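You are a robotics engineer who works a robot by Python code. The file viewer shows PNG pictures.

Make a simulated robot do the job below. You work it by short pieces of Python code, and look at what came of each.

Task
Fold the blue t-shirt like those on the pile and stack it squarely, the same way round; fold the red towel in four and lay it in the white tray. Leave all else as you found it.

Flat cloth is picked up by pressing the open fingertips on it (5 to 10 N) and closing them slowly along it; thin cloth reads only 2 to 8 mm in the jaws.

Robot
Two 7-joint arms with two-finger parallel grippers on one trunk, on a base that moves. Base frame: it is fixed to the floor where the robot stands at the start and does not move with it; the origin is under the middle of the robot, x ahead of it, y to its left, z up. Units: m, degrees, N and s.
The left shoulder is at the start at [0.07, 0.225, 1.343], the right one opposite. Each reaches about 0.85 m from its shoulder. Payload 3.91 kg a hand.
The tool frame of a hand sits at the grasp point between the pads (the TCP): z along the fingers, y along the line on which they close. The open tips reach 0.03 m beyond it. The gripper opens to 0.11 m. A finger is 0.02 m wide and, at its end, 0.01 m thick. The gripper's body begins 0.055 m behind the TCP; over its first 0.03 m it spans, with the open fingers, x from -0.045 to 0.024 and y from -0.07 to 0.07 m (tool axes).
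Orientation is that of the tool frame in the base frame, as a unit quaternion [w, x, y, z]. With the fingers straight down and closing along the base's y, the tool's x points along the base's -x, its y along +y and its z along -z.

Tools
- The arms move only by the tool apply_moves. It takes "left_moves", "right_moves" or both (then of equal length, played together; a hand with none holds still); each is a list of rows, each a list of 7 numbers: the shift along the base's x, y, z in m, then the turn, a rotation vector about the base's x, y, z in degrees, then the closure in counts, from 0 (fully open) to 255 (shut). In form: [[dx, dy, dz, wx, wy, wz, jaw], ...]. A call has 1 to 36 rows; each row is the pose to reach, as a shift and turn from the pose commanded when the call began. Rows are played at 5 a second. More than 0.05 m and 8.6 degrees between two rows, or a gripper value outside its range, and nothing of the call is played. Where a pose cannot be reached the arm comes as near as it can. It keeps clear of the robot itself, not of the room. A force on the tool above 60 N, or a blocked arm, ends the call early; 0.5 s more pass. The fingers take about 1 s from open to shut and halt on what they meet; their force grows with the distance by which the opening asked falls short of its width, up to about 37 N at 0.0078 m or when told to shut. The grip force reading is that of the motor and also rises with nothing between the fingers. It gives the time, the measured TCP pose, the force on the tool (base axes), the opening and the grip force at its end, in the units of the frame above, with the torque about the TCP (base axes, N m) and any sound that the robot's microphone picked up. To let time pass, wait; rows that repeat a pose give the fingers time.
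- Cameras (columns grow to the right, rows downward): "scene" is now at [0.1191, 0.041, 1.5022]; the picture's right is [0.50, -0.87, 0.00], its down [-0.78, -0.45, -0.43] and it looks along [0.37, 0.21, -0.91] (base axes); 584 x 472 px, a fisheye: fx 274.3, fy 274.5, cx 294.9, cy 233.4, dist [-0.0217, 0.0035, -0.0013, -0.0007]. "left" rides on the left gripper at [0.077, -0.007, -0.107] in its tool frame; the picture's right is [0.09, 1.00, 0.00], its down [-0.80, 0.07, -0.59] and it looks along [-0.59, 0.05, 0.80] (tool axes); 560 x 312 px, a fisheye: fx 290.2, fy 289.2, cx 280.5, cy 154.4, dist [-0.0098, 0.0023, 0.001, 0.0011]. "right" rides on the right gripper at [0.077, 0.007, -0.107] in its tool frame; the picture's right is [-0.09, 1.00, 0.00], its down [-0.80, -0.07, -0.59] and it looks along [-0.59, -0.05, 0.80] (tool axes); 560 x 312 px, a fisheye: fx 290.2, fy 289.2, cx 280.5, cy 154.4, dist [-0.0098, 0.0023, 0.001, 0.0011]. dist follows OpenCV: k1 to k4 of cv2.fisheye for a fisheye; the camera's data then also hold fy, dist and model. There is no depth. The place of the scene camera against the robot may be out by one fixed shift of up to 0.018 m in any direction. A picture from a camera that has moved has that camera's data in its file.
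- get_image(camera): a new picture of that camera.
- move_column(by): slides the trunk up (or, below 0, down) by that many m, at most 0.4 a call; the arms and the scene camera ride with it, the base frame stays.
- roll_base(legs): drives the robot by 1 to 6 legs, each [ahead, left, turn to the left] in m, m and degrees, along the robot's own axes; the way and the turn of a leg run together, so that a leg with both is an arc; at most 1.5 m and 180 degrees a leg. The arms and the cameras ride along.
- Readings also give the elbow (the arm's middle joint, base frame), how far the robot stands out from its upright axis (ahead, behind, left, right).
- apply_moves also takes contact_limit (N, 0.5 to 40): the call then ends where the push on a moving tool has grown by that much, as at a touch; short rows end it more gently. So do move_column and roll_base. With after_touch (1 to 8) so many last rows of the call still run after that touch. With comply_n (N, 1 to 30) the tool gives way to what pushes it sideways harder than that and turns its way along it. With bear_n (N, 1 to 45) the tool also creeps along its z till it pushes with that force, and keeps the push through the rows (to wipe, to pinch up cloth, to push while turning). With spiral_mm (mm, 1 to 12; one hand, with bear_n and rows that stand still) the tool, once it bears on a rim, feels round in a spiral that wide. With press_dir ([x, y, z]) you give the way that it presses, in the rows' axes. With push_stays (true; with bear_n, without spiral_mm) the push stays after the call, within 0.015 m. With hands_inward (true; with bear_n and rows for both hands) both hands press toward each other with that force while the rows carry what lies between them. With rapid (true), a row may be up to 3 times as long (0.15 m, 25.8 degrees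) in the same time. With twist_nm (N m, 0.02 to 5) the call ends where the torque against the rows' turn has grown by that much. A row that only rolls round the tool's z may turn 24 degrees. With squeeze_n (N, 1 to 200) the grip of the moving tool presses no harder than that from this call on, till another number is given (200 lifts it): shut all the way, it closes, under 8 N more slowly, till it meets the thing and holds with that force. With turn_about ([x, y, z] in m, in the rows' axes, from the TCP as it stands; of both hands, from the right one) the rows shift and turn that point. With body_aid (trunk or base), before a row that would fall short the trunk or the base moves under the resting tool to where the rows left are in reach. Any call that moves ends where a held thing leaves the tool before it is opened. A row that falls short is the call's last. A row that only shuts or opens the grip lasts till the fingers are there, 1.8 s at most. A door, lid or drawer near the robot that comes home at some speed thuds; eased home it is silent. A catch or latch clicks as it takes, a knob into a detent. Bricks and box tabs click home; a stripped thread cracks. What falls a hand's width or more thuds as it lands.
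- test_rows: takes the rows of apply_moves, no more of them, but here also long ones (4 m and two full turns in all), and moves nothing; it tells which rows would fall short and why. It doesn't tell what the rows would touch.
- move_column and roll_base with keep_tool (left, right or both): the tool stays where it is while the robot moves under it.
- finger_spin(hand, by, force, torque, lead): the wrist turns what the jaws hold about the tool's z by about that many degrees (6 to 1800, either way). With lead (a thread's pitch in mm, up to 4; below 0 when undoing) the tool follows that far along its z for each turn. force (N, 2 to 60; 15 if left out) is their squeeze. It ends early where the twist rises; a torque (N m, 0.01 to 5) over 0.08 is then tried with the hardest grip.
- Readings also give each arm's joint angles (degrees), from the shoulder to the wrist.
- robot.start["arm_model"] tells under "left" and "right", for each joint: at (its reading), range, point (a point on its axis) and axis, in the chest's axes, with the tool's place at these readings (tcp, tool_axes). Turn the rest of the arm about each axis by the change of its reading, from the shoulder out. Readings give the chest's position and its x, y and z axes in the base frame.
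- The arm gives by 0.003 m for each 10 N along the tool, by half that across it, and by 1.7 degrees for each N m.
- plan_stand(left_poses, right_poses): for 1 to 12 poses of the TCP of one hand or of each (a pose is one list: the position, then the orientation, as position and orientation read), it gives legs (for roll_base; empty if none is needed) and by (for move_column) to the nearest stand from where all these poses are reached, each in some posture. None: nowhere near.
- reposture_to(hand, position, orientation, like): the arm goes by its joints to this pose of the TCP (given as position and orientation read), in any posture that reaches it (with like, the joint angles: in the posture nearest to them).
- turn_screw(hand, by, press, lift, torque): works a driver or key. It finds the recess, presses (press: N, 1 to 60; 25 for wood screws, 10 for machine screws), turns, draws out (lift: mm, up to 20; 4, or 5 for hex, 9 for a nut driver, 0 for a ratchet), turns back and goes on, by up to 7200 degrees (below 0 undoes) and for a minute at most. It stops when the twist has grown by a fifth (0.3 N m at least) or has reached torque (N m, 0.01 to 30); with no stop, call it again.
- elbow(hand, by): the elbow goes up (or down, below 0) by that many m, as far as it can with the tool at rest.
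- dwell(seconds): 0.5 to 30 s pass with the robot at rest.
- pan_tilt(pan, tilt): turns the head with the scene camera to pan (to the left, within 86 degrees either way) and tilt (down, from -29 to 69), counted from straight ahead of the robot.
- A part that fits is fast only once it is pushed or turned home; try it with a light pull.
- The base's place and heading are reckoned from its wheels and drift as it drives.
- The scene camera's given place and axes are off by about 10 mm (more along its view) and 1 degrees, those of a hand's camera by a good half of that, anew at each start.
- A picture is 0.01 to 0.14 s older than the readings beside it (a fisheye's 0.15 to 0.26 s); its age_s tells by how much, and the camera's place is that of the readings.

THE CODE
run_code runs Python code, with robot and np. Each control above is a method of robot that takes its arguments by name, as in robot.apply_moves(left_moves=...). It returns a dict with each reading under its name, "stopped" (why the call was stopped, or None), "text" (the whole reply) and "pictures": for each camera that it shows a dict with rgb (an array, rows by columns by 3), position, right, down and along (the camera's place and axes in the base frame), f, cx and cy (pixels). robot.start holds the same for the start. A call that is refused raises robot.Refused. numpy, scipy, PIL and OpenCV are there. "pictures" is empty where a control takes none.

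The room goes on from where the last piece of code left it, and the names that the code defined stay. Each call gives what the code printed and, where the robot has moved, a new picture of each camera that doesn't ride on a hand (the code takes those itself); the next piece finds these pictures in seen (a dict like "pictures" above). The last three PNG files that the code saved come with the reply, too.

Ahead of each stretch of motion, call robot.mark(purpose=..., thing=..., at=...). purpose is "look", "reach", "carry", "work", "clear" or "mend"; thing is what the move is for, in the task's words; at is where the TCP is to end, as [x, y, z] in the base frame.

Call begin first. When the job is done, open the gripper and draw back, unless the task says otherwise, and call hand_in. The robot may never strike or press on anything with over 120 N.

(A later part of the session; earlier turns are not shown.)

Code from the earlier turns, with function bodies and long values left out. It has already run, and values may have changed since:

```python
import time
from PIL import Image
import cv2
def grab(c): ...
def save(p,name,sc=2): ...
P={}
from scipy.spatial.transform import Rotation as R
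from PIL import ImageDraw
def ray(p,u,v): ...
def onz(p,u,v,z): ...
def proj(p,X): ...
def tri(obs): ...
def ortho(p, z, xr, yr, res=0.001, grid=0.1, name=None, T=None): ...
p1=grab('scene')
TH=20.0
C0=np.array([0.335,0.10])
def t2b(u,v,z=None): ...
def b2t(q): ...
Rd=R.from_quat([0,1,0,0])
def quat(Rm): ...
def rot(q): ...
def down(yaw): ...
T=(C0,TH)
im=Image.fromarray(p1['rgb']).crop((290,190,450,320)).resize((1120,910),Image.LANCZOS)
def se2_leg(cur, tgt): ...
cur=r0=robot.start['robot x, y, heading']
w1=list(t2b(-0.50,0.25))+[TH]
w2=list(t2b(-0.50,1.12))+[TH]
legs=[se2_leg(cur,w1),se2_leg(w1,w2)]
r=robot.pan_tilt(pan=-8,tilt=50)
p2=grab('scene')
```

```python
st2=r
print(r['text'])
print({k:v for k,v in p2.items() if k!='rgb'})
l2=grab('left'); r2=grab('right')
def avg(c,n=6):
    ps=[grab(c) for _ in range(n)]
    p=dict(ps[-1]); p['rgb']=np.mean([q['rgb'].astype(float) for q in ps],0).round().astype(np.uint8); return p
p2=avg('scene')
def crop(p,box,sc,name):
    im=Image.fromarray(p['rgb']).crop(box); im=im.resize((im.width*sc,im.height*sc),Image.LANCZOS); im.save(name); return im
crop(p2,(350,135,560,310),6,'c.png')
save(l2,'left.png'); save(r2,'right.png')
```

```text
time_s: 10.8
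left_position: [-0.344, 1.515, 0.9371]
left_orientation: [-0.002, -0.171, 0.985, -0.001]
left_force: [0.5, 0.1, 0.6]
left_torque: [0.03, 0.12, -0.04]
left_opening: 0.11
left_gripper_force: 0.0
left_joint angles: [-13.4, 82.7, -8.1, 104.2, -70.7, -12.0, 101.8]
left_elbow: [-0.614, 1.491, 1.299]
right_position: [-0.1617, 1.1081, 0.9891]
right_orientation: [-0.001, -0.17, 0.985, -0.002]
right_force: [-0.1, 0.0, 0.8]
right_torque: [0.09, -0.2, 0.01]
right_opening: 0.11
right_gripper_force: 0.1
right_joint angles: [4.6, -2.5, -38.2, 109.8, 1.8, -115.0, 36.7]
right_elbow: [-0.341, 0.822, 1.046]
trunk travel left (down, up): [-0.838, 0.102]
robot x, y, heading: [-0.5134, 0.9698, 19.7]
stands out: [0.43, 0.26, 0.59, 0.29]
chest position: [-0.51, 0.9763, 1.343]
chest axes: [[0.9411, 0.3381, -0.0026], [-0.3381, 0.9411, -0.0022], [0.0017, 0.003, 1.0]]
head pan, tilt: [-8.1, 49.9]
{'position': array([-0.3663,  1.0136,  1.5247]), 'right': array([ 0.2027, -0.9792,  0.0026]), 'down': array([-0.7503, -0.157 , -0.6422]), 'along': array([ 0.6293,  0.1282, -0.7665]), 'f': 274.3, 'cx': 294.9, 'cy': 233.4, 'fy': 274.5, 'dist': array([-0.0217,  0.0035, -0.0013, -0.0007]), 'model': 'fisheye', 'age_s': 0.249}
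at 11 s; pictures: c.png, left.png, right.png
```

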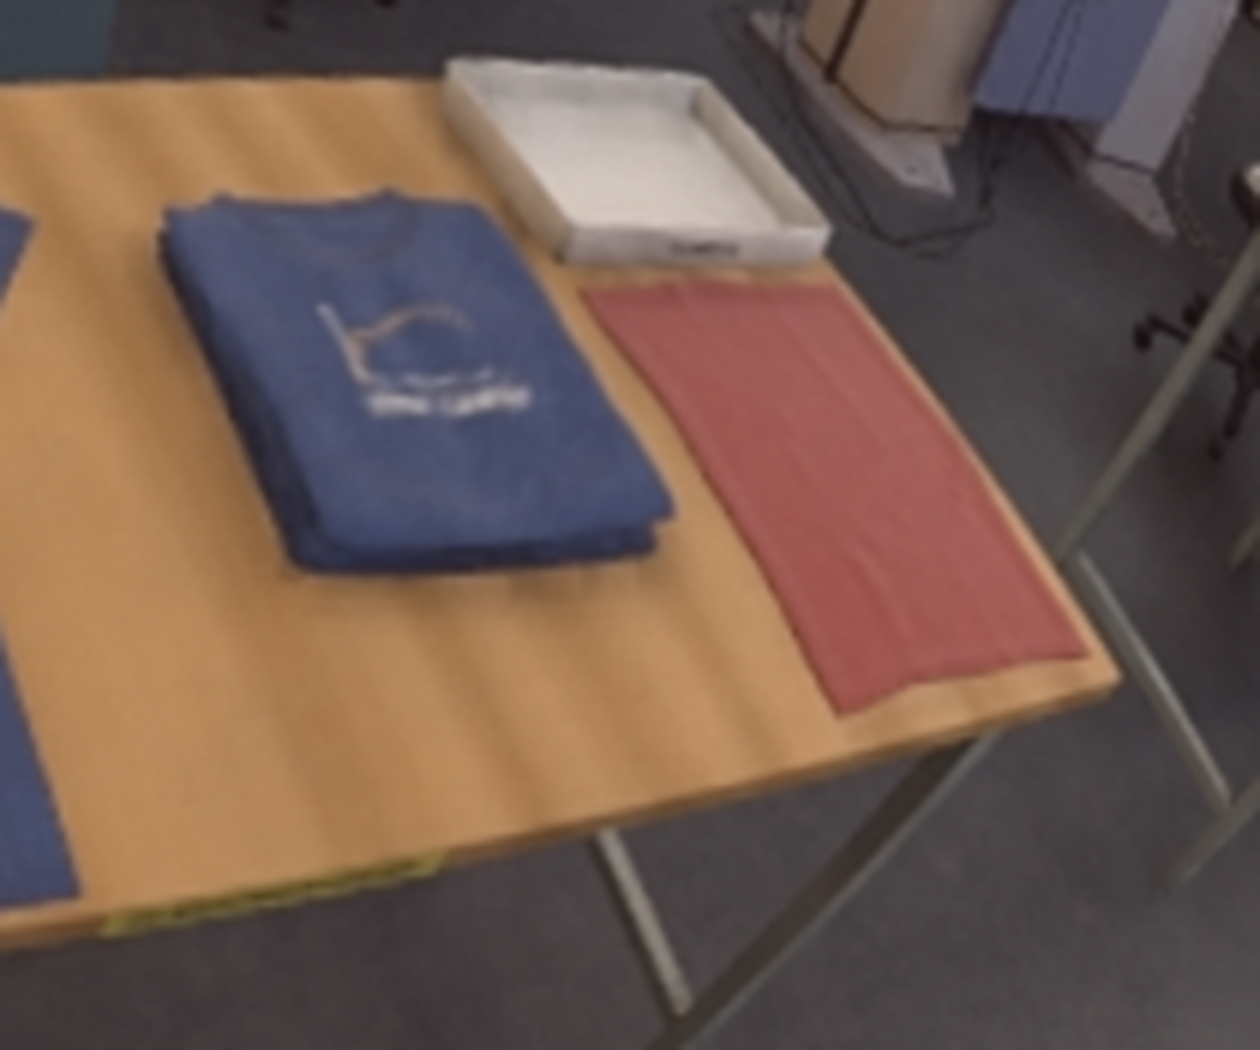

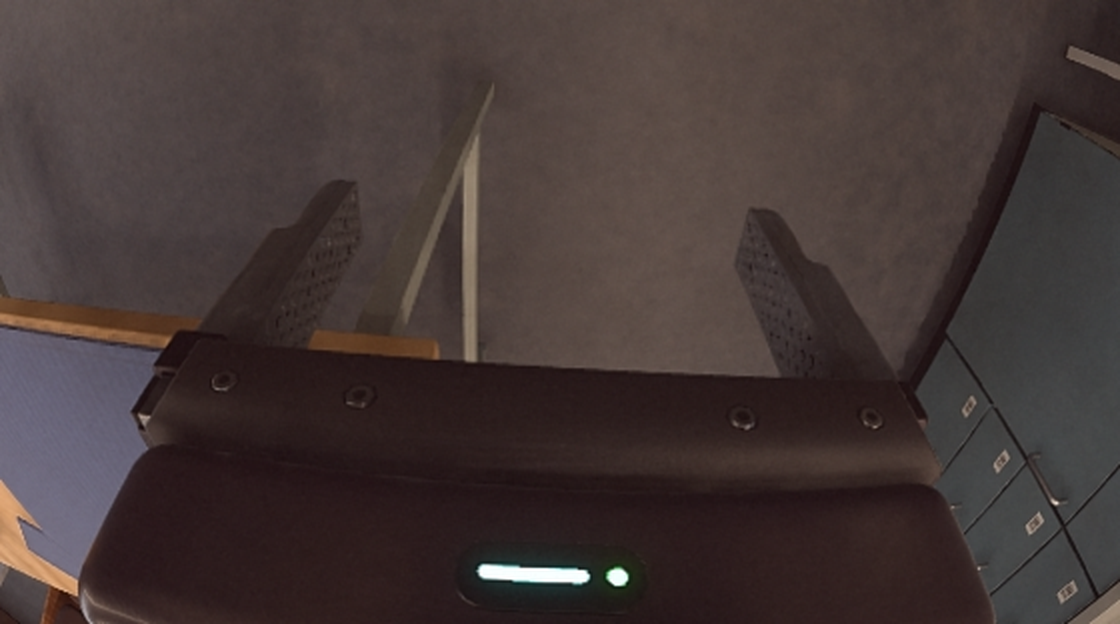

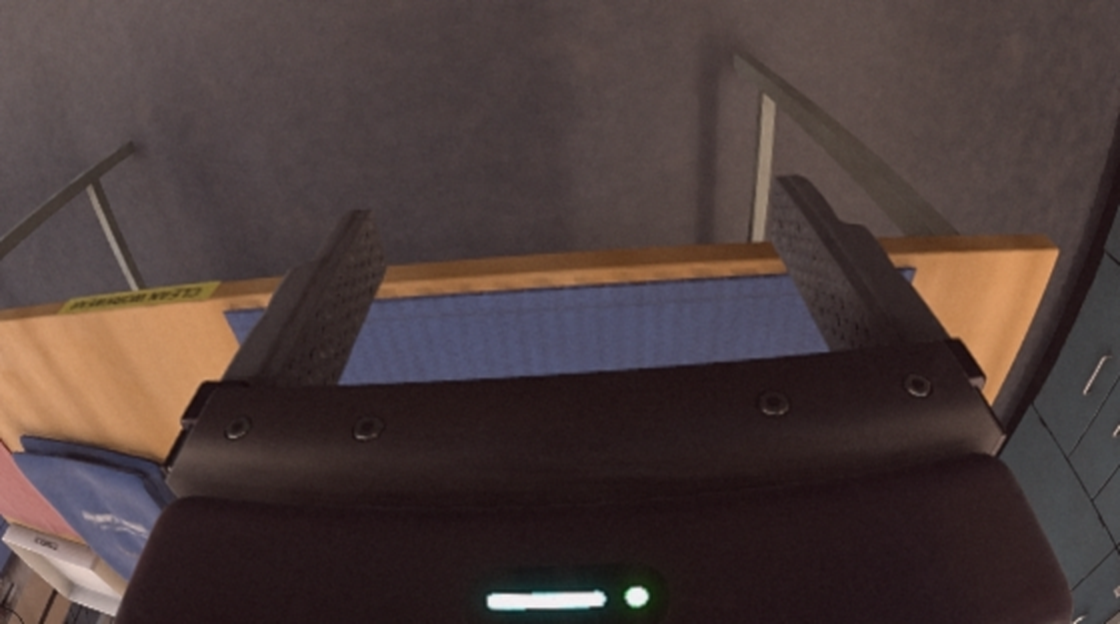

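```python
l2=avg('left'); r2=avg('right')
for nm,o in {'corner':[(p2,307.5/2-.25,618/2-.25),(r2,1058/2-.25,249/2-.25)],'hemL':[(p2,397/2-.25,605/2-.25),(r2,914/2-.25,268/2-.25)],'hemR':[(p2,725/2-.25,568/2-.25),(r2,224/2-.25,311/2-.25)],
  'footL':[(p2,461/2,722/2),(r2,735/2,55/2),(l2,493/2,85/2)],'footR':[(p2,903/2,637/2),(r2,133/2,145/2)]}.items():
    X,e=tri(o); print(nm,np.round(X,3),np.round(b2t(X),3),e)
print('feet',[np.round(b2t(onz(p2,u/2,v/2,0)),3) for u,v in [(461,722),(903,637),(160,610),(130,752),(250,380),(270,320),(450,320),(740,295)]])
hd=np.radians(19.7); ex=np.array([np.cos(hd),np.sin(hd),0]); ey=np.array([-np.sin(hd),np.cos(hd),0])
bp=np.array([-0.5134,0.9698,0])
def rb(x,y,z): return bp+x*ex+y*ey+np.array([0,0,z])
for z in (0.99,0.8,0.65):
  for x in (0.25,0.2,0.15,0.1,0.05,0.0):
    d=rb(x,-0.0,z)-np.array(st2['right_position'])
    try:
        t=robot.test_rows(right_moves=[[0,0,float(d[2]),0,0,0,0],[*map(float,d),0,0,0,0]])
        print(z,x,t['text'][:300].replace('\n',' | '))
    except Exception as e: print(z,x,'ref',e)
```

```text
corner [-0.173  1.494  0.809] [-0.     1.484] [array([-0.3,  2.9]), array([-1.1,  5.8])]
hemL [-0.114  1.356  0.815] [0.007 1.334] [array([-1. ,  3.8]), array([-2.8,  8.3])]
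hemR [0.095 0.878 0.75 ] [0.04  0.813] [array([1. , 2.4]), array([1.9, 4.7])]
footL [-0.104  1.47  -0.075] [0.056 1.438] [array([-3.2,  1.4]), array([-3.5,  1.7]), array([-1.4, -0.1])]
footR [ 0.473 -0.017 -0.225] [ 0.089 -0.157] [array([-0.1,  2.3]), array([-0.3,  3. ])]
feet [array([0.044, 1.403]), array([ 0.049, -0.004]), array([0.453, 2.61 ]), array([-0.116,  2.647]), array([1.725, 2.522]), array([2.275, 2.58 ]), array([1.959, 1.461]), array([ 1.993, -0.063])]
0.99 0.25 right hand would fall short: row 2 (row 2: joint 6 at its end (1 is at the shoulder); short by 0.106 m and 0.0 degrees; another posture of the arm reaches the last pose; with body_aid the robot looks for a place from which the rows are in reach)
0.99 0.2 right hand would fall short: row 2 (row 2: joint 6 at its end (1 is at the shoulder); short by 0.155 m and 0.0 degrees; the last pose is in reach with the trunk moved by 0.05 m; with body_aid the robot looks for a place from which the rows are in reach)
0.99 0.15 right hand would fall short: row 2 (row 2: joint 6 at its end (1 is at the shoulder); short by 0.205 m and 0.0 degrees; the last pose is in reach with the trunk moved by 0.1 m; with body_aid the robot looks for a place from which the rows are in reach)
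0.99 0.1 right hand would fall short: row 2 (row 2: joint 6 at its end (1 is at the shoulder); short by 0.254 m and 0.0 degrees; the last pose is in reach with the trunk moved by 0.1 m; with body_aid the robot looks for a place from which the rows are in reach)
0.99 0.05 right hand would fall short: row 2 (row 2: joint 6 at its end (1 is at the shoulder); short by 0.304 m and 0.0 degrees; the last pose is in reach with the trunk moved by 0.1 m; with body_aid the robot looks for a place from which the rows are in reach)
0.99 0.0 right hand would fall short: row 2 (row 2: joint 6 at its end (1 is at the shoulder); short by 0.354 m and 0.0 degrees; the last pose is in reach with the trunk moved by -0.6 m; with body_aid the robot looks for a place from which the rows are in reach)
0.8 0.25 every row is in reach
0.8 0.2 every row is in reach
0.8 0.15 every row is in reach
0.8 0.1 every row is in reach
0.8 0.05 every row is in reach
0.8 0.0 right hand would fall short: row 2 (row 2: the arm would meet the robot's body; short by 0.047 m and 0.0 degrees; no clear posture reaches the last pose from here; it does with the base -0.071 m ahead and 0.071 to the left; it does with the tool turned by [-27.0, 13.0, 0.0] degrees about the base ax
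0.65 0.25 every row is in reach
0.65 0.2 every row is in reach
0.65 0.15 every row is in reach
0.65 0.1 every row is in reach
0.65 0.05 every row is in reach
0.65 0.0 right hand would fall short: row 2 (row 2: the arm would meet the robot's body; short by 0.052 m and 0.0 degrees; no clear posture reaches the last pose from here; it does with the base -0.071 m ahead and 0.071 to the left; it does with the tool turned by [-27.0, 13.0, 0.0] degrees about the base ax
at 11 s; pictures: scene
```

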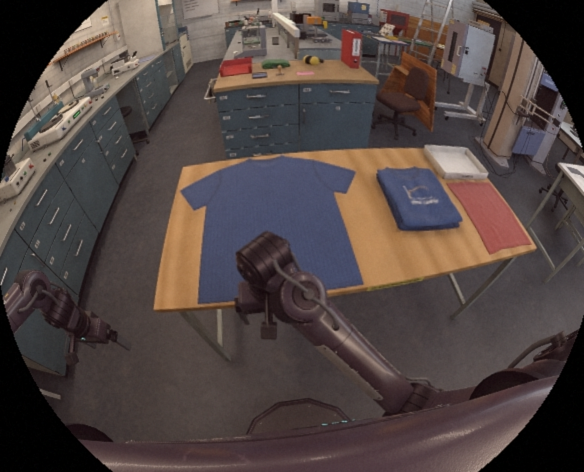

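```python
def montage(items,name,half=12,sc=8,cols=6):
    n=len(items); rows=(n+cols-1)//cols; W=(2*half+1)*sc
    M=Image.new('RGB',(cols*(W+4),rows*(W+16)))
    D=ImageDraw.Draw(M)
    for i,(lab,p,u,v) in enumerate(items):
        A=np.array([[1/sc,0,u-half-0.5+0.5/sc],[0,1/sc,v-half-0.5+0.5/sc]])
        im=cv2.warpAffine(p['rgb'],A,(W,W),flags=cv2.INTER_CUBIC|cv2.WARP_INVERSE_MAP)
        x0=(i%cols)*(W+4); y0=(i//cols)*(W+16)
        M.paste(Image.fromarray(im),(x0,y0+14)); D.text((x0+2,y0+1),'%s %.1f,%.1f'%(lab,u,v),fill=(255,255,0))
        c=W/2
        for a,b in((-14,-4),(4,14)):
            D.line([(x0+c+a,y0+14+c),(x0+c+b,y0+14+c)],fill=(0,255,0)); D.line([(x0+c,y0+14+c+a),(x0+c,y0+14+c+b)],fill=(0,255,0))
    M.save(name)
V={'s0':P['scene'],'s1':p1,'l0':P['left'],'r0':P['right'],'s2':p2,'l2':l2,'r2':r2}
obs=[('TFR','s0',341,99.5),('TFL','s0',80,105.5),('wFL','s0',243,139),('wFR','s0',329,148),
('TFR','s1',517,293.5),('TFL','s1',306,141),('TNL','s1',200.5,172),('wFL','s1',423.5,280),('wFR','s1',482.5,336.5),
('TNR','l0',0,51),('wNR','l0',12,60),('slR1','l0',529,225),
('TNL','s2',153.5,308.5),('TFL','s2',182.5,167),('TNR','s2',536.3,247.5),('hemL','s2',198,302),('hemR','s2',362.3,283.7),('wNR','s2',531,244),('wNL','s2',489.5,253.7),('wFL','s2',446.5,183),('wFR','s2',489.5,182),('slR1','s2',355.5,171.3),('slR2','s2',346.5,193),('footL','s2',230,361),('footR','s2',451,318.5),
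('TNL','r2',528.7,124.2),('hemL','r2',456.8,133.7),('hemR','r2',111.7,155.2),('footL','r2',367,27.5),('footR','r2',66.5,72.5),('footL','l2',246,42.5),('slR2','l2',8,257),('wFL','r0',558,170)]
montage([(a+' '+b,V[b],u,v) for a,b,u,v in obs],'m.png')
```

```text
at 11 s; pictures: m.png
```

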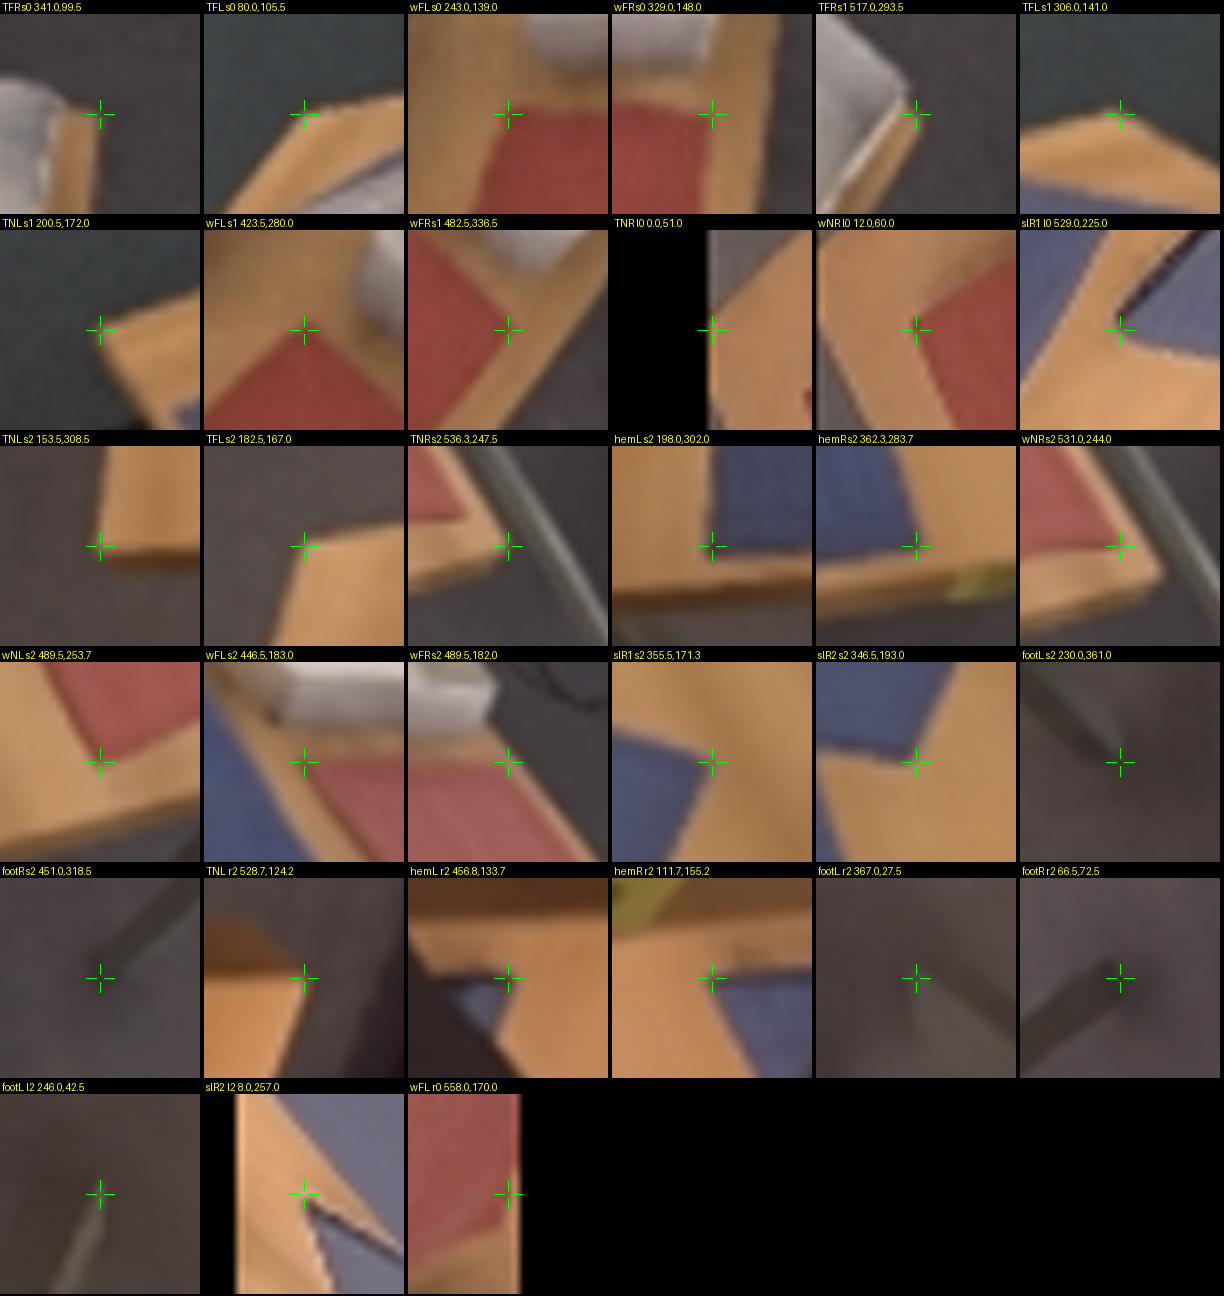

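```python
from scipy.optimize import least_squares
def toolpt(st,h,x): return np.array(st[h+'_position'])+rot(st[h+'_orientation']).apply(x)
for h,p in(('left',l2),('right',r2)):
    print(h,[np.round(proj(p,toolpt(st2,h,x))*2+0.5,0) for x in([0.01,-0.055,0.03],[-0.01,-0.055,0.03],[0.01,-0.065,0.03],[0.01,0.055,0.03],[-0.01,0.055,0.03],[0.01,0.065,0.03])])
print([np.round(proj(p2,toolpt(st2,'left',x))*2+0.5,0) for x in([0,-0.06,0.03],[0,0.06,0.03])],[np.round(proj(P['scene'],toolpt(robot.start,'left',x))*2+0.5,0) for x in([0,-0.06,0.03],[0,0.06,0.03])],[np.round(proj(p1,toolpt(robot.start,'left',x))*2+0.5,0) for x in([0,-0.06,0.03],[0,0.06,0.03])])
obs=[('TFR','s0',341,99),('TFL','s0',80,105.5),('wFL','s0',243,137.8),('wFR','s0',329,147.8),
('TFR','s1',517.5,293.3),('TFL','s1',306,140.5),('TNL','s1',200.2,172),('wFL','s1',423.7,279.3),('wFR','s1',483,336),
('TNR','l0',-1.0,50.5),('wNR','l0',11.7,59.3),('slR1','l0',528.5,225),
('TNL','s2',153.3,309.2),('TFL','s2',182.5,166.7),('TNR','s2',536.3,247.3),('hemL','s2',197.5,303.3),('hemR','s2',363.2,284),('wNR','s2',531,243.7),('wNL','s2',489.3,254),('wFL','s2',446.3,182.7),('wFR','s2',488,182.3),('slR1','s2',355.7,171),('slR2','s2',346,193.5),('footL','s2',230,361),('footR','s2',451,318.5),
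('TNL','r2',529.2,124.2),('hemL','r2',457.3,133.7),('hemR','r2',111.3,155.0),('footL','r2',367,27.5),('footR','r2',66.5,71),('footL','l2',246,41.5),('slR1','l2',8,257.5),('wFL','r0',557.5,173.5)]
camof={'s':'scene','l':'left','r':'right'}
def corr(p,c,od=None,piv=None):
    q=dict(p); M=np.stack([p['right'],p['down'],p['along']],1)
    M2=M@R.from_rotvec(np.radians(c[:3])).as_matrix(); pos=p['position']+M@np.array(c[3:6])
    if od is not None:
        Rz=R.from_euler('z',od[2],degrees=True).as_matrix(); pv=np.array([piv[0],piv[1],0])
        pos=Rz@(pos-pv)+pv+np.array([od[0],od[1],0]); M2=Rz@M2
    q['position']=pos; q['right'],q['down'],q['along']=M2.T; return q
free=['wFL','wFR','wNR','wNL','slR1','slR2','hemL','hemR','footL','footR']
def unpack(x):
    cam={'scene':x[0:6],'left':x[6:12],'right':x[12:18]}; od=x[18:21]; tb=x[21:27]
    a=np.radians(tb[2]); eu=np.array([np.cos(a),np.sin(a),0]); ev=np.array([-np.sin(a),np.cos(a),0]); o=np.array([tb[0],tb[1],tb[3]])
    pts={'TNR':o,'TFR':o+tb[4]*eu,'TNL':o+tb[5]*ev,'TFL':o+tb[4]*eu+tb[5]*ev}
    for i,n in enumerate(free):
        pts[n]=o+x[27+2*i]*eu+x[28+2*i]*ev+np.array([0,0,-tb[3] if n.startswith('foot') else 0.004])
    return cam,od,tb,pts
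def res(x):
    cam,od,tb,pts=unpack(x); out=[]
    for n,vw,u,v in obs:
        p=V[vw]; 
        if vw[1]=='2': q=corr(p,cam[camof[vw[0]]])
        else: q=corr(p,cam[camof[vw[0]]],od,(0,0))
        out+=list((proj(q,pts[n])-[u,v])/(2.0 if n.startswith('foot') else 0.6))
    out+=list(x[0:3]/0.8)+list(x[3:6]/0.01)+list(x[6:9]/0.45)+list(x[9:12]/0.005)+list(x[12:15]/0.45)+list(x[15:18]/0.005)+[od[0]/0.03,od[1]/0.03,od[2]/1.0]
    return np.array(out)
x0=np.r_[np.zeros(21),0.335,0.1,20,0.8,0.75,1.55,.46,.32,.46,.02,.03,.02,.03,.32,.57,.7,.43,.78,.02,1.35,.02,.83,.05,1.42,.05,0]
sol=least_squares(res,x0); cam,od,tb,pts=unpack(sol.x)
cov=np.linalg.inv(sol.jac.T@sol.jac); sd=np.sqrt(np.diag(cov))
print('cost',sol.cost,len(sol.fun)); print({k:np.round(v,4) for k,v in cam.items()},np.round(od,4),np.round(tb,4),np.round(sd[:27],4))
print({n:np.round(sol.x[27+2*i:29+2*i],3) for i,n in enumerate(free)})
print(np.round(sol.fun[:2*len(obs)].reshape(-1,2),1).tolist())
```

```text
left [array([365., 197.]), array([371., 260.]), array([331., 196.]), array([765., 229.]), array([747., 288.]), array([797., 233.])]
right [array([363., 227.]), array([380., 286.]), array([331., 230.]), array([764., 196.]), array([758., 258.]), array([798., 194.])]
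[array([255., 698.]), array([187., 694.])] [array([441., 405.]), array([378., 371.])] [array([744., 654.]), array([714., 584.])]
cost 43.28154307812234 87
{'scene': array([-4.3700e-01, -2.2880e-01,  1.0161e+00, -5.0000e-04,  1.4200e-02,
        9.0000e-03]), 'left': array([-1.1198, -0.6993, -1.5067,  0.0062,  0.0059, -0.005 ]), 'right': array([-0.281 , -0.7207,  0.2368, -0.0023,  0.0035, -0.0017])} [-0.0171 -0.009  -0.8312] [ 0.3186  0.0738 18.9655  0.7999  0.7158  1.5083] [0.1704 0.1897 0.1839 0.0029 0.0044 0.0032 0.2964 0.2422 0.1871 0.0041
 0.0035 0.0037 0.3521 0.2865 0.2291 0.0032 0.0032 0.0032 0.0065 0.0091
 0.1536 0.0083 0.0093 0.2497 0.0044 0.0069 0.0128]
{'wFL': array([0.42 , 0.326]), 'wFR': array([0.416, 0.025]), 'wNR': array([0.023, 0.024]), 'wNL': array([0.022, 0.331]), 'slR1': array([0.516, 0.741]), 'slR2': array([0.398, 0.818]), 'hemL': array([0.009, 1.359]), 'hemR': array([0.007, 0.868]), 'footL': array([0.048, 1.445]), 'footR': array([0.039, 0.066])}
[[-0.2, -2.0], [-1.1, 0.1], [0.4, -0.3], [-0.3, -1.1], [1.0, 1.1], [-1.1, -0.1], [0.4, 0.2], [-0.7, -0.1], [-0.3, 0.0], [0.1, -0.6], [0.1, -0.2], [-0.4, 0.5], [0.9, -0.4], [0.0, -0.4], [-0.5, -0.6], [0.5, -0.2], [-0.6, 0.0], [0.6, -1.1], [0.0, -0.0], [-1.2, 1.2], [1.5, 0.2], [0.5, 4.2], [-0.0, -0.0], [-0.2, -1.5], [-0.1, 0.0], [0.3, 0.0], [0.3, -0.0], [-0.3, 0.1], [1.0, 0.8], [-0.1, 0.0], [-0.9, -1.8], [0.4, 2.1], [-0.9, -0.2]]
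at 11 s; pictures: none, as the robot has not moved
```

```python
obs=[o if o[:2]!=('slR1','l2') else ('slR2','l2',8,257.5) for o in obs]
sol=least_squares(res,x0); cam,od,tb,pts=unpack(sol.x)
cov=np.linalg.inv(sol.jac.T@sol.jac); sd=np.sqrt(np.diag(cov))
print('cost',sol.cost,len(sol.fun)); print({k:np.round(v,4) for k,v in cam.items()},np.round(od,4),np.round(tb,4),np.round(sd[:27],4))
print({n:np.round(sol.x[27+2*i:29+2*i],3) for i,n in enumerate(free)})
print(np.round(sol.fun[:2*len(obs)].reshape(-1,2),1).tolist())
C0=tb[:2].copy(); TH=tb[2]; ZT=tb[3]; T=(C0,TH)
q2=corr(p2,cam['scene'])
ortho(q2,ZT+0.004,(-0.05,0.78),(0.65,1.56),0.0008,grid=0.05,name='o1.png',T=T)
ortho(q2,ZT+0.04,(0.05,0.62),(0.3,0.8),0.0006,grid=0.05,name='o2.png',T=T)
ortho(corr(p1,cam['scene'],od,(0,0)),ZT+0.04,(0.05,0.62),(0.3,0.8),0.0006,grid=0.05,name='o3.png',T=T)
```

```text
cost 13.353636057159772 87
{'scene': array([-0.1417, -0.3695,  0.7445, -0.0063,  0.0179,  0.0116]), 'left': array([-0.262 , -0.141 ,  0.0821, -0.0008,  0.0036, -0.0053]), 'right': array([-0.0584, -0.3342, -0.1858,  0.0014,  0.0048,  0.0004])} [ 0.002  -0.0129 -0.437 ] [ 0.324   0.0812 19.31    0.7977  0.723   1.5103] [0.1697 0.1903 0.1854 0.0028 0.0044 0.0032 0.3022 0.2363 0.2121 0.0041
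 0.0035 0.0037 0.3524 0.2876 0.2306 0.0032 0.0032 0.0032 0.0067 0.0092
 0.1525 0.0084 0.0094 0.252  0.0044 0.007  0.0129]
{'wFL': array([0.428, 0.322]), 'wFR': array([0.424, 0.022]), 'wNR': array([0.023, 0.023]), 'wNL': array([0.025, 0.331]), 'slR1': array([0.54 , 0.734]), 'slR2': array([0.403, 0.819]), 'hemL': array([0.01, 1.36]), 'hemR': array([0.009, 0.869]), 'footL': array([0.038, 1.448]), 'footR': array([0.041, 0.069])}
[[-0.8, -0.5], [-0.1, -0.2], [0.9, 0.1], [0.0, -0.1], [-0.1, 1.0], [0.0, 0.6], [0.3, 0.1], [-0.4, -0.4], [-0.3, -0.2], [-0.2, 0.2], [0.3, -0.0], [0.4, 0.2], [0.2, 0.6], [0.1, -0.6], [-0.3, 0.1], [0.4, 0.5], [-0.3, 0.1], [1.0, -0.3], [0.0, 0.0], [-1.5, 0.3], [0.8, -0.5], [0.5, -0.2], [-0.2, -0.3], [-0.6, -0.2], [-0.2, 0.3], [0.3, 0.2], [0.2, 0.3], [-0.2, 0.1], [1.3, 0.1], [-0.2, 0.2], [-1.6, -0.2], [-0.2, -0.1], [-0.8, -0.6]]
at 11 s; pictures: o1.png, o2.png, o3.png
```

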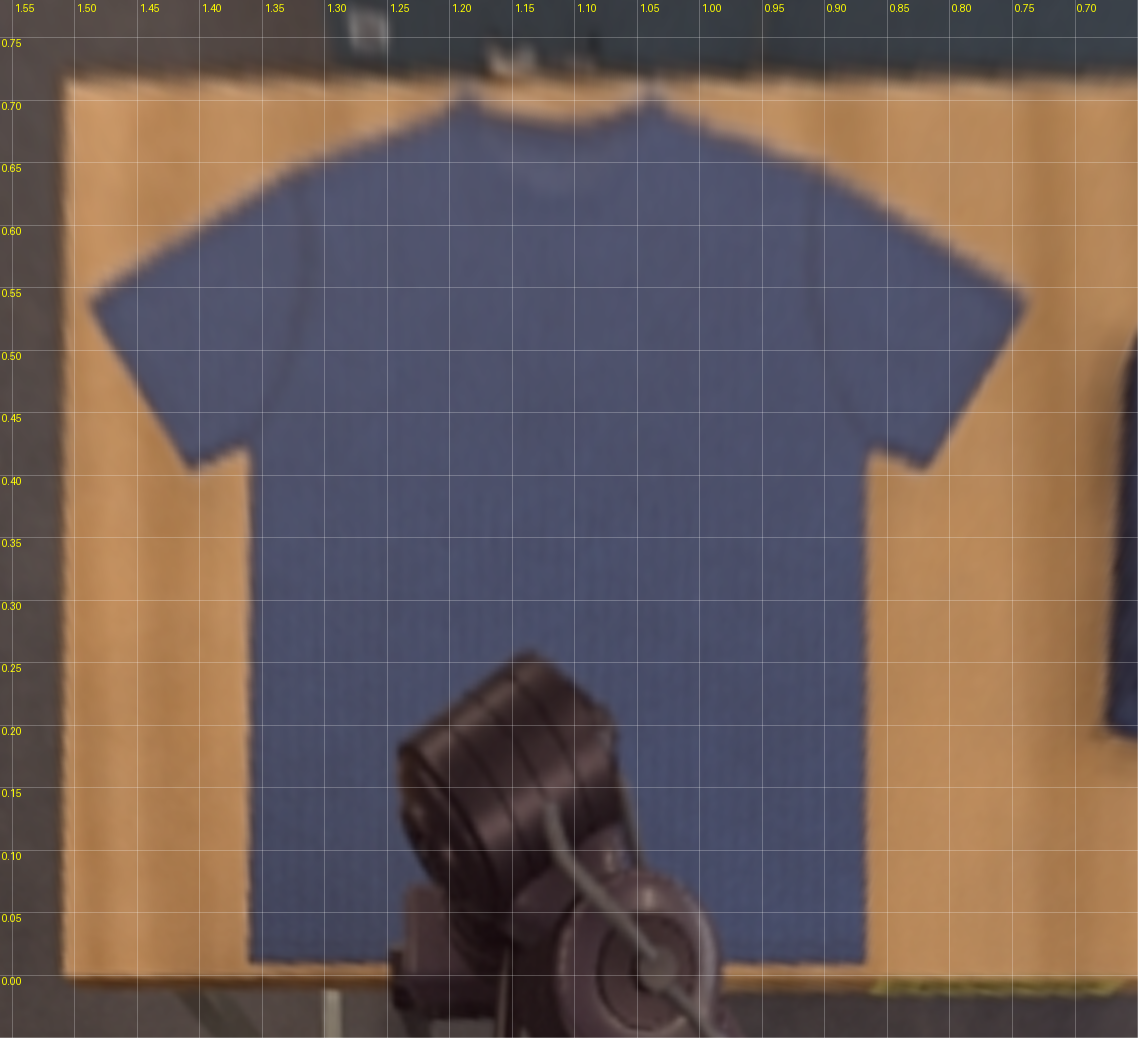

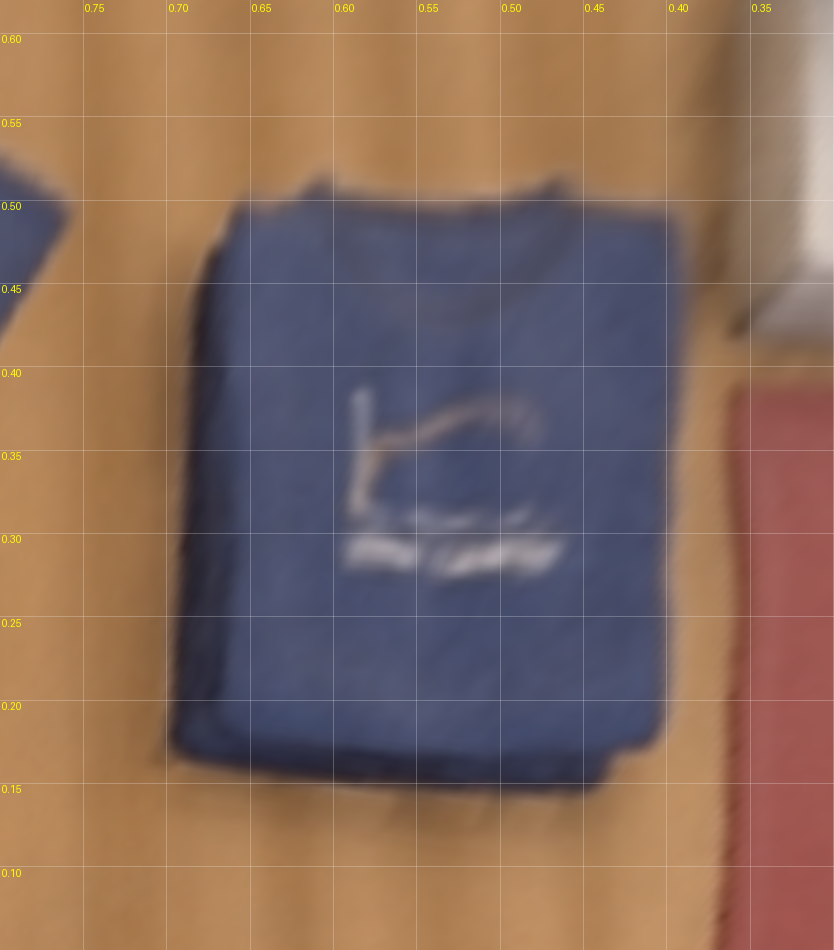

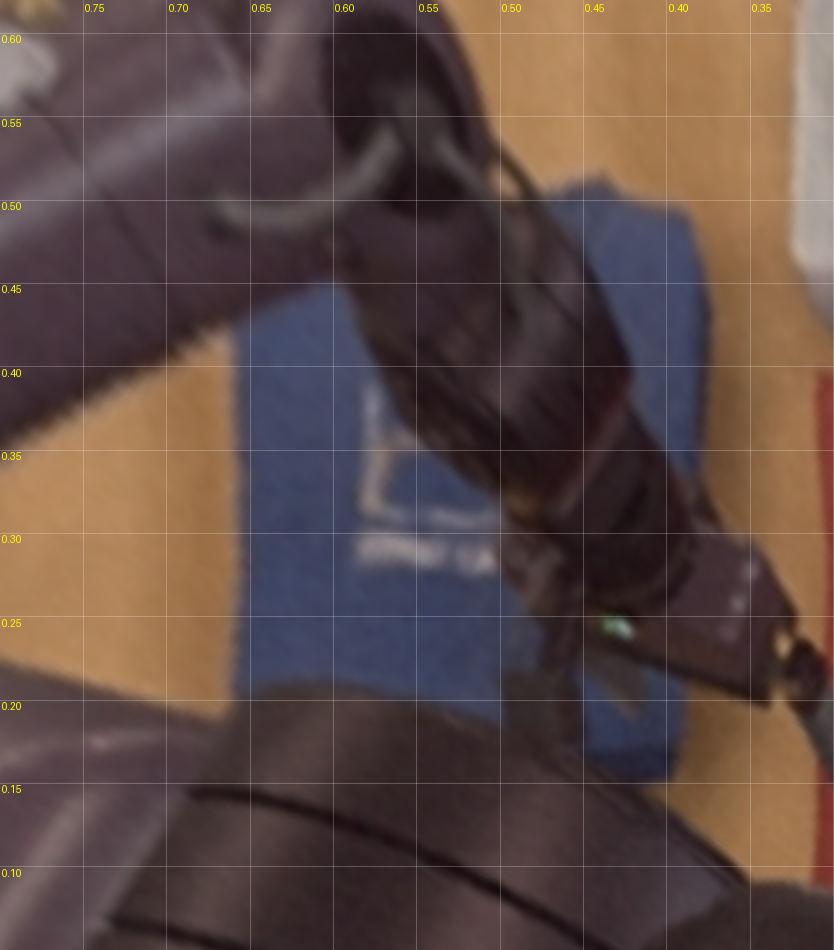

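```python
import re
S={'st':st2}
def cur(h): 
    st=S['st']; return np.array(st[h+'_position']),rot(st[h+'_orientation'])
def jaw(w): return float(np.clip(255*(1-w/0.11),0,255))
def tori(yaw=0,roll=0,pitch=0):
    # hand down in table frame: yaw about z; roll about +u axis, pitch about +v axis (applied after yaw)
    return R.from_euler('z',TH,degrees=True)*R.from_euler('y',pitch,degrees=True)*R.from_euler('x',roll,degrees=True)*R.from_euler('z',yaw,degrees=True)*Rd
def tip(u,v,hgt,Rm):
    # TCP position for fingertips at (u,v), hgt above the table
    return t2b(u,v,ZT+hgt)-Rm.apply([0,0,0.03])
def virt(stand,zc):
    # maps poses for a hypothetical stand (u,v,h) and chest height to the present base
    st=S['st']; x,y,hd=st['robot x, y, heading']; q=t2b(stand[0],stand[1]); Rz=R.from_euler('z',hd-(TH+stand[2]),degrees=True)
    dz=st['chest position'][2]-zc
    return lambda p,Rm:(Rz.apply(p-np.array([q[0],q[1],0]))+np.array([x,y,dz]),Rz*Rm)
def rows_of(h,poses,f=None):
    p0,R0=cur(h); out=[]
    for p,Rm,j in poses:
        if f: p,Rm=f(p,Rm)
        out.append([*map(float,p-p0),*map(float,np.degrees((Rm*R0.inv()).as_rotvec())),float(j)])
    return out
def test(L=None,Rr=None,stand=None,zc=None):
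    f=virt(stand,zc) if stand is not None else None
    kw={}
    if L: kw['left_moves']=rows_of('left',L,f)
    if Rr: kw['right_moves']=rows_of('right',Rr,f)
    try: return robot.test_rows(**kw)['text']
    except robot.Refused as e: return 'REF '+str(e)
def short(t): return ' | '.join(re.sub(r'\(1 is at the shoulder\)','',re.sub(r'degrees;.*','deg',l)) for l in t.split('\n'))
VC=1.1145
def foldposes(u,y0,yf,side,hmax,tilt,pitch=0,n=4):
    out=[]
    Rm=tori(pitch=pitch); out.append((tip(u,VC+side*y0,0.07,Rm),Rm,140)); out.append((tip(u,VC+side*y0,0.0,Rm),Rm,140))
    for s in np.linspace(0,1,n+1)[1:]:
        y=yf+(y0-yf)*np.cos(np.pi*s); Rm=tori(roll=side*tilt*s,pitch=pitch)
        out.append((tip(u,VC+side*y,hmax*np.sin(np.pi*s)+0.015*s,Rm),Rm,255))
    return out
print(tori(roll=35).apply([0,0,1]),tori(pitch=-20).apply([0,0,1]))
t0=time.time()
for stand in [(-0.12,1.12,40),(-0.17,1.15,35),(-0.15,1.13,50),(-0.12,1.10,60)]:
  for zc in (1.343,1.28,1.22):
    for pit in (0,-15):
      L=foldposes(0.04,0.20,0.14,1,0.05,30); Rr=foldposes(0.525,0.32,0.14,1,0.12,30,pit)
      print(stand,zc,pit,short(test(L,Rr,stand,zc))[:330])
print(time.time()-t0)
```

```text
[-0.18966971  0.5413089  -0.81915204] [ 0.32277921  0.1130989  -0.93969262]
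(-0.12, 1.12, 40) 1.343 0 left hand would fall short: row 4, 5, 6 (row 4: joint 5, 7 at its end ; short by 0.01 m and 2.0 deg | right hand would fall short: row 1, 2, 3 (row 1: the arm is stretched; short by 0.016 m and 2.0 deg
(-0.12, 1.12, 40) 1.343 -15 left hand would fall short: row 4, 5, 6 (row 4: joint 5, 7 at its end ; short by 0.01 m and 2.0 deg | right hand would fall short: row 2 (row 2: the arm is stretched; short by 0.023 m and 0.0 deg
(-0.12, 1.12, 40) 1.28 0 left hand would fall short: row 4, 5, 6 (row 4: joint 5, 7 at its end ; short by 0.035 m and 6.0 deg | right hand would fall short: row 2 (row 2: the arm is stretched; short by 0.041 m and 0.0 deg
(-0.12, 1.12, 40) 1.28 -15 left hand would fall short: row 4, 5, 6 (row 4: joint 5, 7 at its end ; short by 0.035 m and 6.0 deg
(-0.12, 1.12, 40) 1.22 0 left hand would fall short: row 3, 4, 5, 6 (row 3: joint 5, 7 at its end ; short by 0.004 m and 1.0 deg | right hand would fall short: row 4, 5, 6 (row 4: the arm would meet the robot's body; short by 0.011 m and 1.0 deg
(-0.12, 1.12, 40) 1.22 -15 left hand would fall short: row 3, 4, 5, 6 (row 3: joint 5, 7 at its end ; short by 0.004 m and 1.0 deg
(-0.17, 1.15, 35) 1.343 0 left hand would fall short: row 4, 5, 6 (row 4: joint 5, 7 at its end ; short by 0.007 m and 1.0 deg | right hand would fall short: row 1, 2, 3 (row 1: the arm is stretched; short by 0.056 m and 4.0 deg
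(-0.17, 1.15, 35) 1.343 -15 left hand would fall short: row 4, 5, 6 (row 4: joint 5, 7 at its end ; short by 0.007 m and 1.0 deg | right hand would fall short: row 1, 2, 3 (row 1: the arm is stretched; short by 0.014 m and 1.0 deg
(-0.17, 1.15, 35) 1.28 0 left hand would fall short: row 4, 5, 6 (row 4: joint 5, 7 at its end ; short by 0.034 m and 6.0 deg | right hand would fall short: row 1, 2, 3, 5, 6 (row 1: the arm is stretched; short by 0.033 m and 3.0 deg
(-0.17, 1.15, 35) 1.28 -15 left hand would fall short: row 4, 5, 6 (row 4: joint 5, 7 at its end ; short by 0.034 m and 6.0 deg | right hand would fall short: row 2 (row 2: the arm is stretched; short by 0.033 m and 0.0 deg
(-0.17, 1.15, 35) 1.22 0 left hand would fall short: row 3, 4, 5, 6 (row 3: joint 5, 7 at its end ; short by 0.006 m and 1.0 deg | right hand would fall short: row 1, 2, 3, 5, 6 (row 1: joint 4 at its end ; short by 0.016 m and 1.0 deg
(-0.17, 1.15, 35) 1.22 -15 left hand would fall short: row 3, 4, 5, 6 (row 3: joint 5, 7 at its end ; short by 0.006 m and 1.0 deg
(-0.15, 1.13, 50) 1.343 0 left hand would fall short: row 4, 5, 6 (row 4: the arm would meet the robot's body; short by 0.009 m and 1.0 deg | right hand would fall short: row 2 (row 2: joint 4 at its end ; short by 0.048 m and 0.0 deg
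(-0.15, 1.13, 50) 1.343 -15 left hand would fall short: row 4, 5, 6 (row 4: the arm would meet the robot's body; short by 0.009 m and 1.0 deg
(-0.15, 1.13, 50) 1.28 0 left hand would fall short: row 4, 5, 6 (row 4: the arm would meet the robot's body; short by 0.024 m and 4.0 deg | right hand would fall short: row 5, 6 (row 5: the arm would meet the robot's body; short by 0.132 m and 7.0 deg
(-0.15, 1.13, 50) 1.28 -15 left hand would fall short: row 4, 5, 6 (row 4: the arm would meet the robot's body; short by 0.024 m and 4.0 deg
(-0.15, 1.13, 50) 1.22 0 left hand would fall short: row 4, 5, 6 (row 4: the arm would meet the robot's body; short by 0.032 m and 5.0 deg | right hand would fall short: row 4, 5, 6 (row 4: the arm would meet the robot's body; short by 0.044 m and 2.0 deg
(-0.15, 1.13, 50) 1.22 -15 left hand would fall short: row 4, 5, 6 (row 4: the arm would meet the robot's body; short by 0.032 m and 5.0 deg
(-0.12, 1.1, 60) 1.343 0 left hand would fall short: row 4, 5, 6 (row 4: the arm would meet the robot's body; short by 0.009 m and 1.0 deg
(-0.12, 1.1, 60) 1.343 -15 left hand would fall short: row 4, 5, 6 (row 4: the arm would meet the robot's body; short by 0.009 m and 1.0 deg
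(-0.12, 1.1, 60) 1.28 0 left hand would fall short: row 4, 5, 6 (row 4: the arm would meet the robot's body; short by 0.025 m and 4.0 deg
(-0.12, 1.1, 60) 1.28 -15 left hand would fall short: row 4, 5, 6 (row 4: the arm would meet the robot's body; short by 0.025 m and 4.0 deg
(-0.12, 1.1, 60) 1.22 0 left hand would fall short: row 4, 5, 6 (row 4: the arm would meet the robot's body; short by 0.036 m and 5.0 deg | right hand would fall short: row 1 (row 1: joint 6 at its end ; short by 0.425 m and 54.0 deg
(-0.12, 1.1, 60) 1.22 -15 left hand would fall short: row 4, 5, 6 (row 4: the arm would meet the robot's body; short by 0.036 m and 5.0 deg
40.47883415222168
at 11 s; pictures: scene
```

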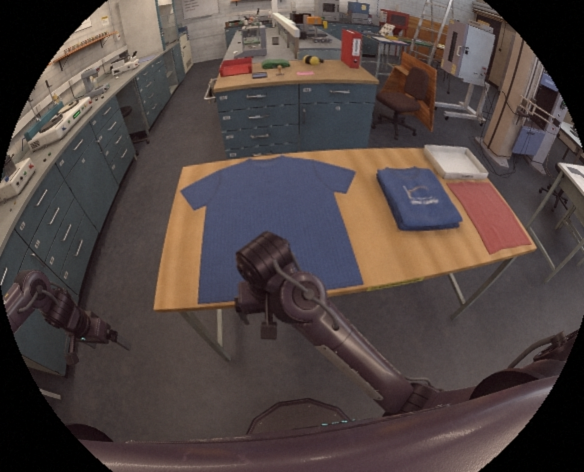

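```python
AM=robot.start['arm_model']
def rodr(a,t):
    K=np.array([[0,-a[2],a[1]],[a[2],0,-a[0]],[-a[1],a[0],0]]); return np.eye(3)+np.sin(t)*K+(1-np.cos(t))*K@K
MD={h:dict(at=np.array(AM[h]['at']),pt=np.array(AM[h]['point']),ax=np.array([np.array(a)/np.linalg.norm(a) for a in AM[h]['axis']]),tcp=np.array(AM[h]['tcp']),
   Rt=R.from_matrix(np.array(AM[h]['tool_axes']).T).as_matrix(),rg=np.array(AM[h]['range'])) for h in('left','right')}
def fk(h,q):
    m=MD[h]; Rm=np.eye(3); t=np.zeros(3); P_=[];A_=[]
    for i in range(7):
        P_.append(Rm@m['pt'][i]+t); A_.append(Rm@m['ax'][i])
        Ri=rodr(m['ax'][i],np.radians(q[i]-m['at'][i])); t=t+Rm@(m['pt'][i]-Ri@m['pt'][i]); Rm=Rm@Ri
    return Rm@m['tcp']+t,Rm@m['Rt'],np.array(P_),np.array(A_)
def ik(h,p,Rm,q0,it=60,center=0.05):
    m=MD[h]; q=np.array(q0,float); mid=m['rg'].mean(1); half=(m['rg'][:,1]-m['rg'][:,0])/2
    for k in range(it):
        x,Rx,P_,A_=fk(h,q); e=np.r_[p-x,0.3*R.from_matrix(Rm@Rx.T).as_rotvec()]
        J=np.vstack([np.cross(A_,x-P_).T,0.3*A_.T])
        Ji=J.T@np.linalg.inv(J@J.T+1e-4*np.eye(6))
        s=(q-mid)/half; g=-center*s**5 if k<it-10 else 0*s
        dq=Ji@e+(np.eye(7)-Ji@J)@g*4
        n=np.abs(dq).max(); 
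        if n>0.3: dq*=0.3/n
        q=np.clip(q+np.degrees(dq),m['rg'][:,0],m['rg'][:,1])
    x,Rx,P_,A_=fk(h,q)
    return q,np.linalg.norm(p-x)+0.3*np.linalg.norm(R.from_matrix(Rm@Rx.T).as_rotvec()),P_
def tochest(p,Rm,stand,zc):
    q=t2b(stand[0],stand[1]); Rz=R.from_euler('z',-(TH+stand[2]),degrees=True)
    return Rz.apply(p-np.array([q[0],q[1],zc]))-np.array([0.004,0.004,0]),(Rz*Rm).as_matrix()
def track(h,poses,stand,zc,q0):
    out=[];q=q0
    for p,Rm,j in poses:
        q,e,P_=ik(h,*tochest(p,Rm,stand,zc),q); m=MD[h]
        mar=np.minimum(q-m['rg'][:,0],m['rg'][:,1]-q).min()
        out.append((q,e,mar,P_))
    return out
qL0=np.array(st2['left_joint angles']); qR0=np.array(st2['right_joint angles'])
for stand,zc in [((-0.12,1.10,60),1.343),((-0.12,1.12,50),1.30),((-0.12,1.12,60),1.30)]:
    L=foldposes(0.04,0.21,0.14,1,0.05,0,n=2); Rr=foldposes(0.525,0.33,0.14,1,0.12,20,0,n=2)
    print(stand,zc)
    for h,ps,q0 in(('left',L,qL0),('right',Rr,qR0),('right',Rr,[20,70,-10,60,-60,0,0])):
        for q,e,mar,P_ in track(h,ps,stand,zc,q0)[1:]: print('  ',h,np.round(q),round(e,4),round(mar),'elbow',np.round(P_[3],2),'wr',np.round(P_[4],2))
print(fk('right',np.zeros(7))[:3]); print(fk('left',np.zeros(7))[:3])
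```

```text
(-0.12, 1.1, 60) 1.343
   left [  54.    9. -103.   91.  -71.  -36.  110.] 0.0 13 elbow [ 0.31  0.25 -0.18] wr [ 0.31 -0.02 -0.26]
   left [  66.   -4. -112.  102.  -75.  -27.  137.] 0.0 9 elbow [ 0.34  0.18 -0.13] wr [ 0.24 -0.08 -0.2 ]
   left [  47.   -9. -109.   91.  -80.  -42.  132.] 0.0 4 elbow [ 0.28  0.16 -0.2 ] wr [ 0.2  -0.11 -0.25]
   right [ 51.  13.  10.  15.  -0. -67.  44.] 0.0 13 elbow [ 0.31 -0.3  -0.17] wr [ 0.55 -0.37 -0.3 ]
   right [  18.    3.   45.   91.   -5. -103.   21.] 0.0 12 elbow [ 0.17 -0.26 -0.28] wr [ 0.37 -0.46 -0.22]
   right [ 19.   3.  86.  81. -10. -94. -14.] 0.0 21 elbow [ 0.17 -0.27 -0.28] wr [ 0.2  -0.55 -0.32]
   right [ 51.  13.  10.  15.  -1. -67.  45.] 0.0 13 elbow [ 0.3  -0.3  -0.17] wr [ 0.55 -0.37 -0.3 ]
   right [  18.    2.   45.   91.   -6. -103.   22.] 0.0 12 elbow [ 0.17 -0.25 -0.28] wr [ 0.36 -0.46 -0.22]
   right [ 19.   4.  86.  80. -12. -94. -12.] 0.0 21 elbow [ 0.17 -0.27 -0.28] wr [ 0.2  -0.55 -0.32]
(-0.12, 1.12, 50) 1.3
   left [  64.   14. -109.  106.  -72.  -31.  132.] 0.0 12 elbow [ 0.33  0.27 -0.13] wr [ 0.29  0.   -0.22]
   left [  76.   -2. -113.  114.  -75.  -21.  156.] 0.0 9 elbow [ 0.36  0.19 -0.08] wr [ 0.23 -0.05 -0.15]
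   left [  60.  -11. -113.  102.  -80.  -32.  156.] 0.0 4 elbow [ 0.32  0.15 -0.15] wr [ 0.18 -0.1  -0.2 ]
   right [ 56.   5.   3.  16.  -1. -72.  45.] 0.0 14 elbow [ 0.32 -0.26 -0.15] wr [ 0.59 -0.28 -0.26]
   right [  22.    3.   31.   91.    0. -108.   20.] 0.0 7 elbow [ 0.2  -0.25 -0.27] wr [ 0.43 -0.4  -0.19]
   right [ 20.   0.  70.  86.  -1. -99. -17.] 0.0 16 elbow [ 0.18 -0.25 -0.28] wr [ 0.28 -0.51 -0.28]
   right [ 56.   5.   3.  16.  -2. -72.  46.] 0.0 14 elbow [ 0.32 -0.26 -0.15] wr [ 0.59 -0.28 -0.26]
   right [  22.    2.   31.   91.   -1. -108.   20.] 0.0 7 elbow [ 0.2  -0.25 -0.27] wr [ 0.43 -0.4  -0.19]
   right [ 20.   0.  70.  86.  -2. -99. -16.] 0.0 16 elbow [ 0.18 -0.25 -0.28] wr [ 0.28 -0.51 -0.28]
(-0.12, 1.12, 60) 1.3
   left [  65.    4. -110.  100.  -72.  -28.  126.] 0.0 12 elbow [ 0.34  0.22 -0.13] wr [ 0.29 -0.04 -0.22]
   left [  76.  -10. -113.  108.  -75.  -19.  148.] 0.0 9 elbow [ 0.35  0.15 -0.08] wr [ 0.21 -0.09 -0.15]
   left [  58.  -17. -113.   97.  -81.  -31.  147.] 0.0 3 elbow [ 0.3   0.12 -0.15] wr [ 0.17 -0.13 -0.2 ]
   right [ 39.   9.  14.  43.  16. -83.  28.] 0.0 32 elbow [ 0.27 -0.28 -0.22] wr [ 0.54 -0.36 -0.27]
   right [  16.    7.   40.   97.   12. -111.    8.] 0.0 4 elbow [ 0.16 -0.28 -0.28] wr [ 0.36 -0.46 -0.19]
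   right [  17.    5.   81.   87.   11. -101.  -30.] 0.0 14 elbow [ 0.16 -0.27 -0.28] wr [ 0.21 -0.55 -0.28]
   right [ 43.  19.   7.  34. -41. -76.  82.] 0.0 32 elbow [ 0.27 -0.33 -0.19] wr [ 0.53 -0.43 -0.26]
   right [  21.    2.   50.   97.  -15. -111.   25.] 0.0 4 elbow [ 0.19 -0.25 -0.27] wr [ 0.35 -0.47 -0.19]
   right [  20.    4.   87.   87.  -10. -101.  -15.] 0.0 14 elbow [ 0.17 -0.27 -0.28] wr [ 0.19 -0.55 -0.29]
(array([ 0.06874704, -0.22614061, -0.85018808]), array([[-9.99997034e-01, -2.37993440e-04,  2.42400062e-03],
       [-2.32255741e-04,  9.99997172e-01,  2.36704332e-03],
       [-2.42455711e-03,  2.36647331e-03, -9.99994261e-01]]), array([[ 6.66000000e-02, -1.58000000e-01,  0.00000000e+00],
       [ 6.66048497e-02, -2.28000000e-01, -1.00193087e-04],
       [ 6.67497574e-02, -2.27781642e-01, -9.01897115e-02],
       [ 8.73003149e-02, -2.27381144e-01, -3.00111135e-01],
       [ 6.80362282e-02, -2.26745320e-01, -5.85123592e-01],
       [ 6.82623769e-02, -2.26510728e-01, -6.60186192e-01],
       [ 6.84085201e-02, -2.26398061e-01, -7.15186791e-01]]))
(array([ 0.06864541,  0.22385738, -0.84905261]), array([[-9.99996644e-01,  7.28247903e-05,  2.58980998e-03],
       [ 7.84628079e-05,  9.99997627e-01,  2.17696555e-03],
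       [-2.58964530e-03,  2.17716145e-03, -9.99994277e-01]]), array([[ 6.66000000e-02,  1.52000000e-01,  7.00000000e-04],
       [ 6.65907832e-02,  2.22000003e-01,  8.98895253e-04],
       [ 6.67967138e-02,  2.22168130e-01, -8.90534773e-02],
       [ 8.73300824e-02,  2.22608514e-01, -2.99042589e-01],
       [ 6.80270376e-02,  2.23228467e-01, -5.84075408e-01],
       [ 6.82627766e-02,  2.23405547e-01, -6.59051891e-01],
       [ 6.83603216e-02,  2.23568459e-01, -7.14052291e-01]]))
at 11 s; pictures: none, as the robot has not moved
```

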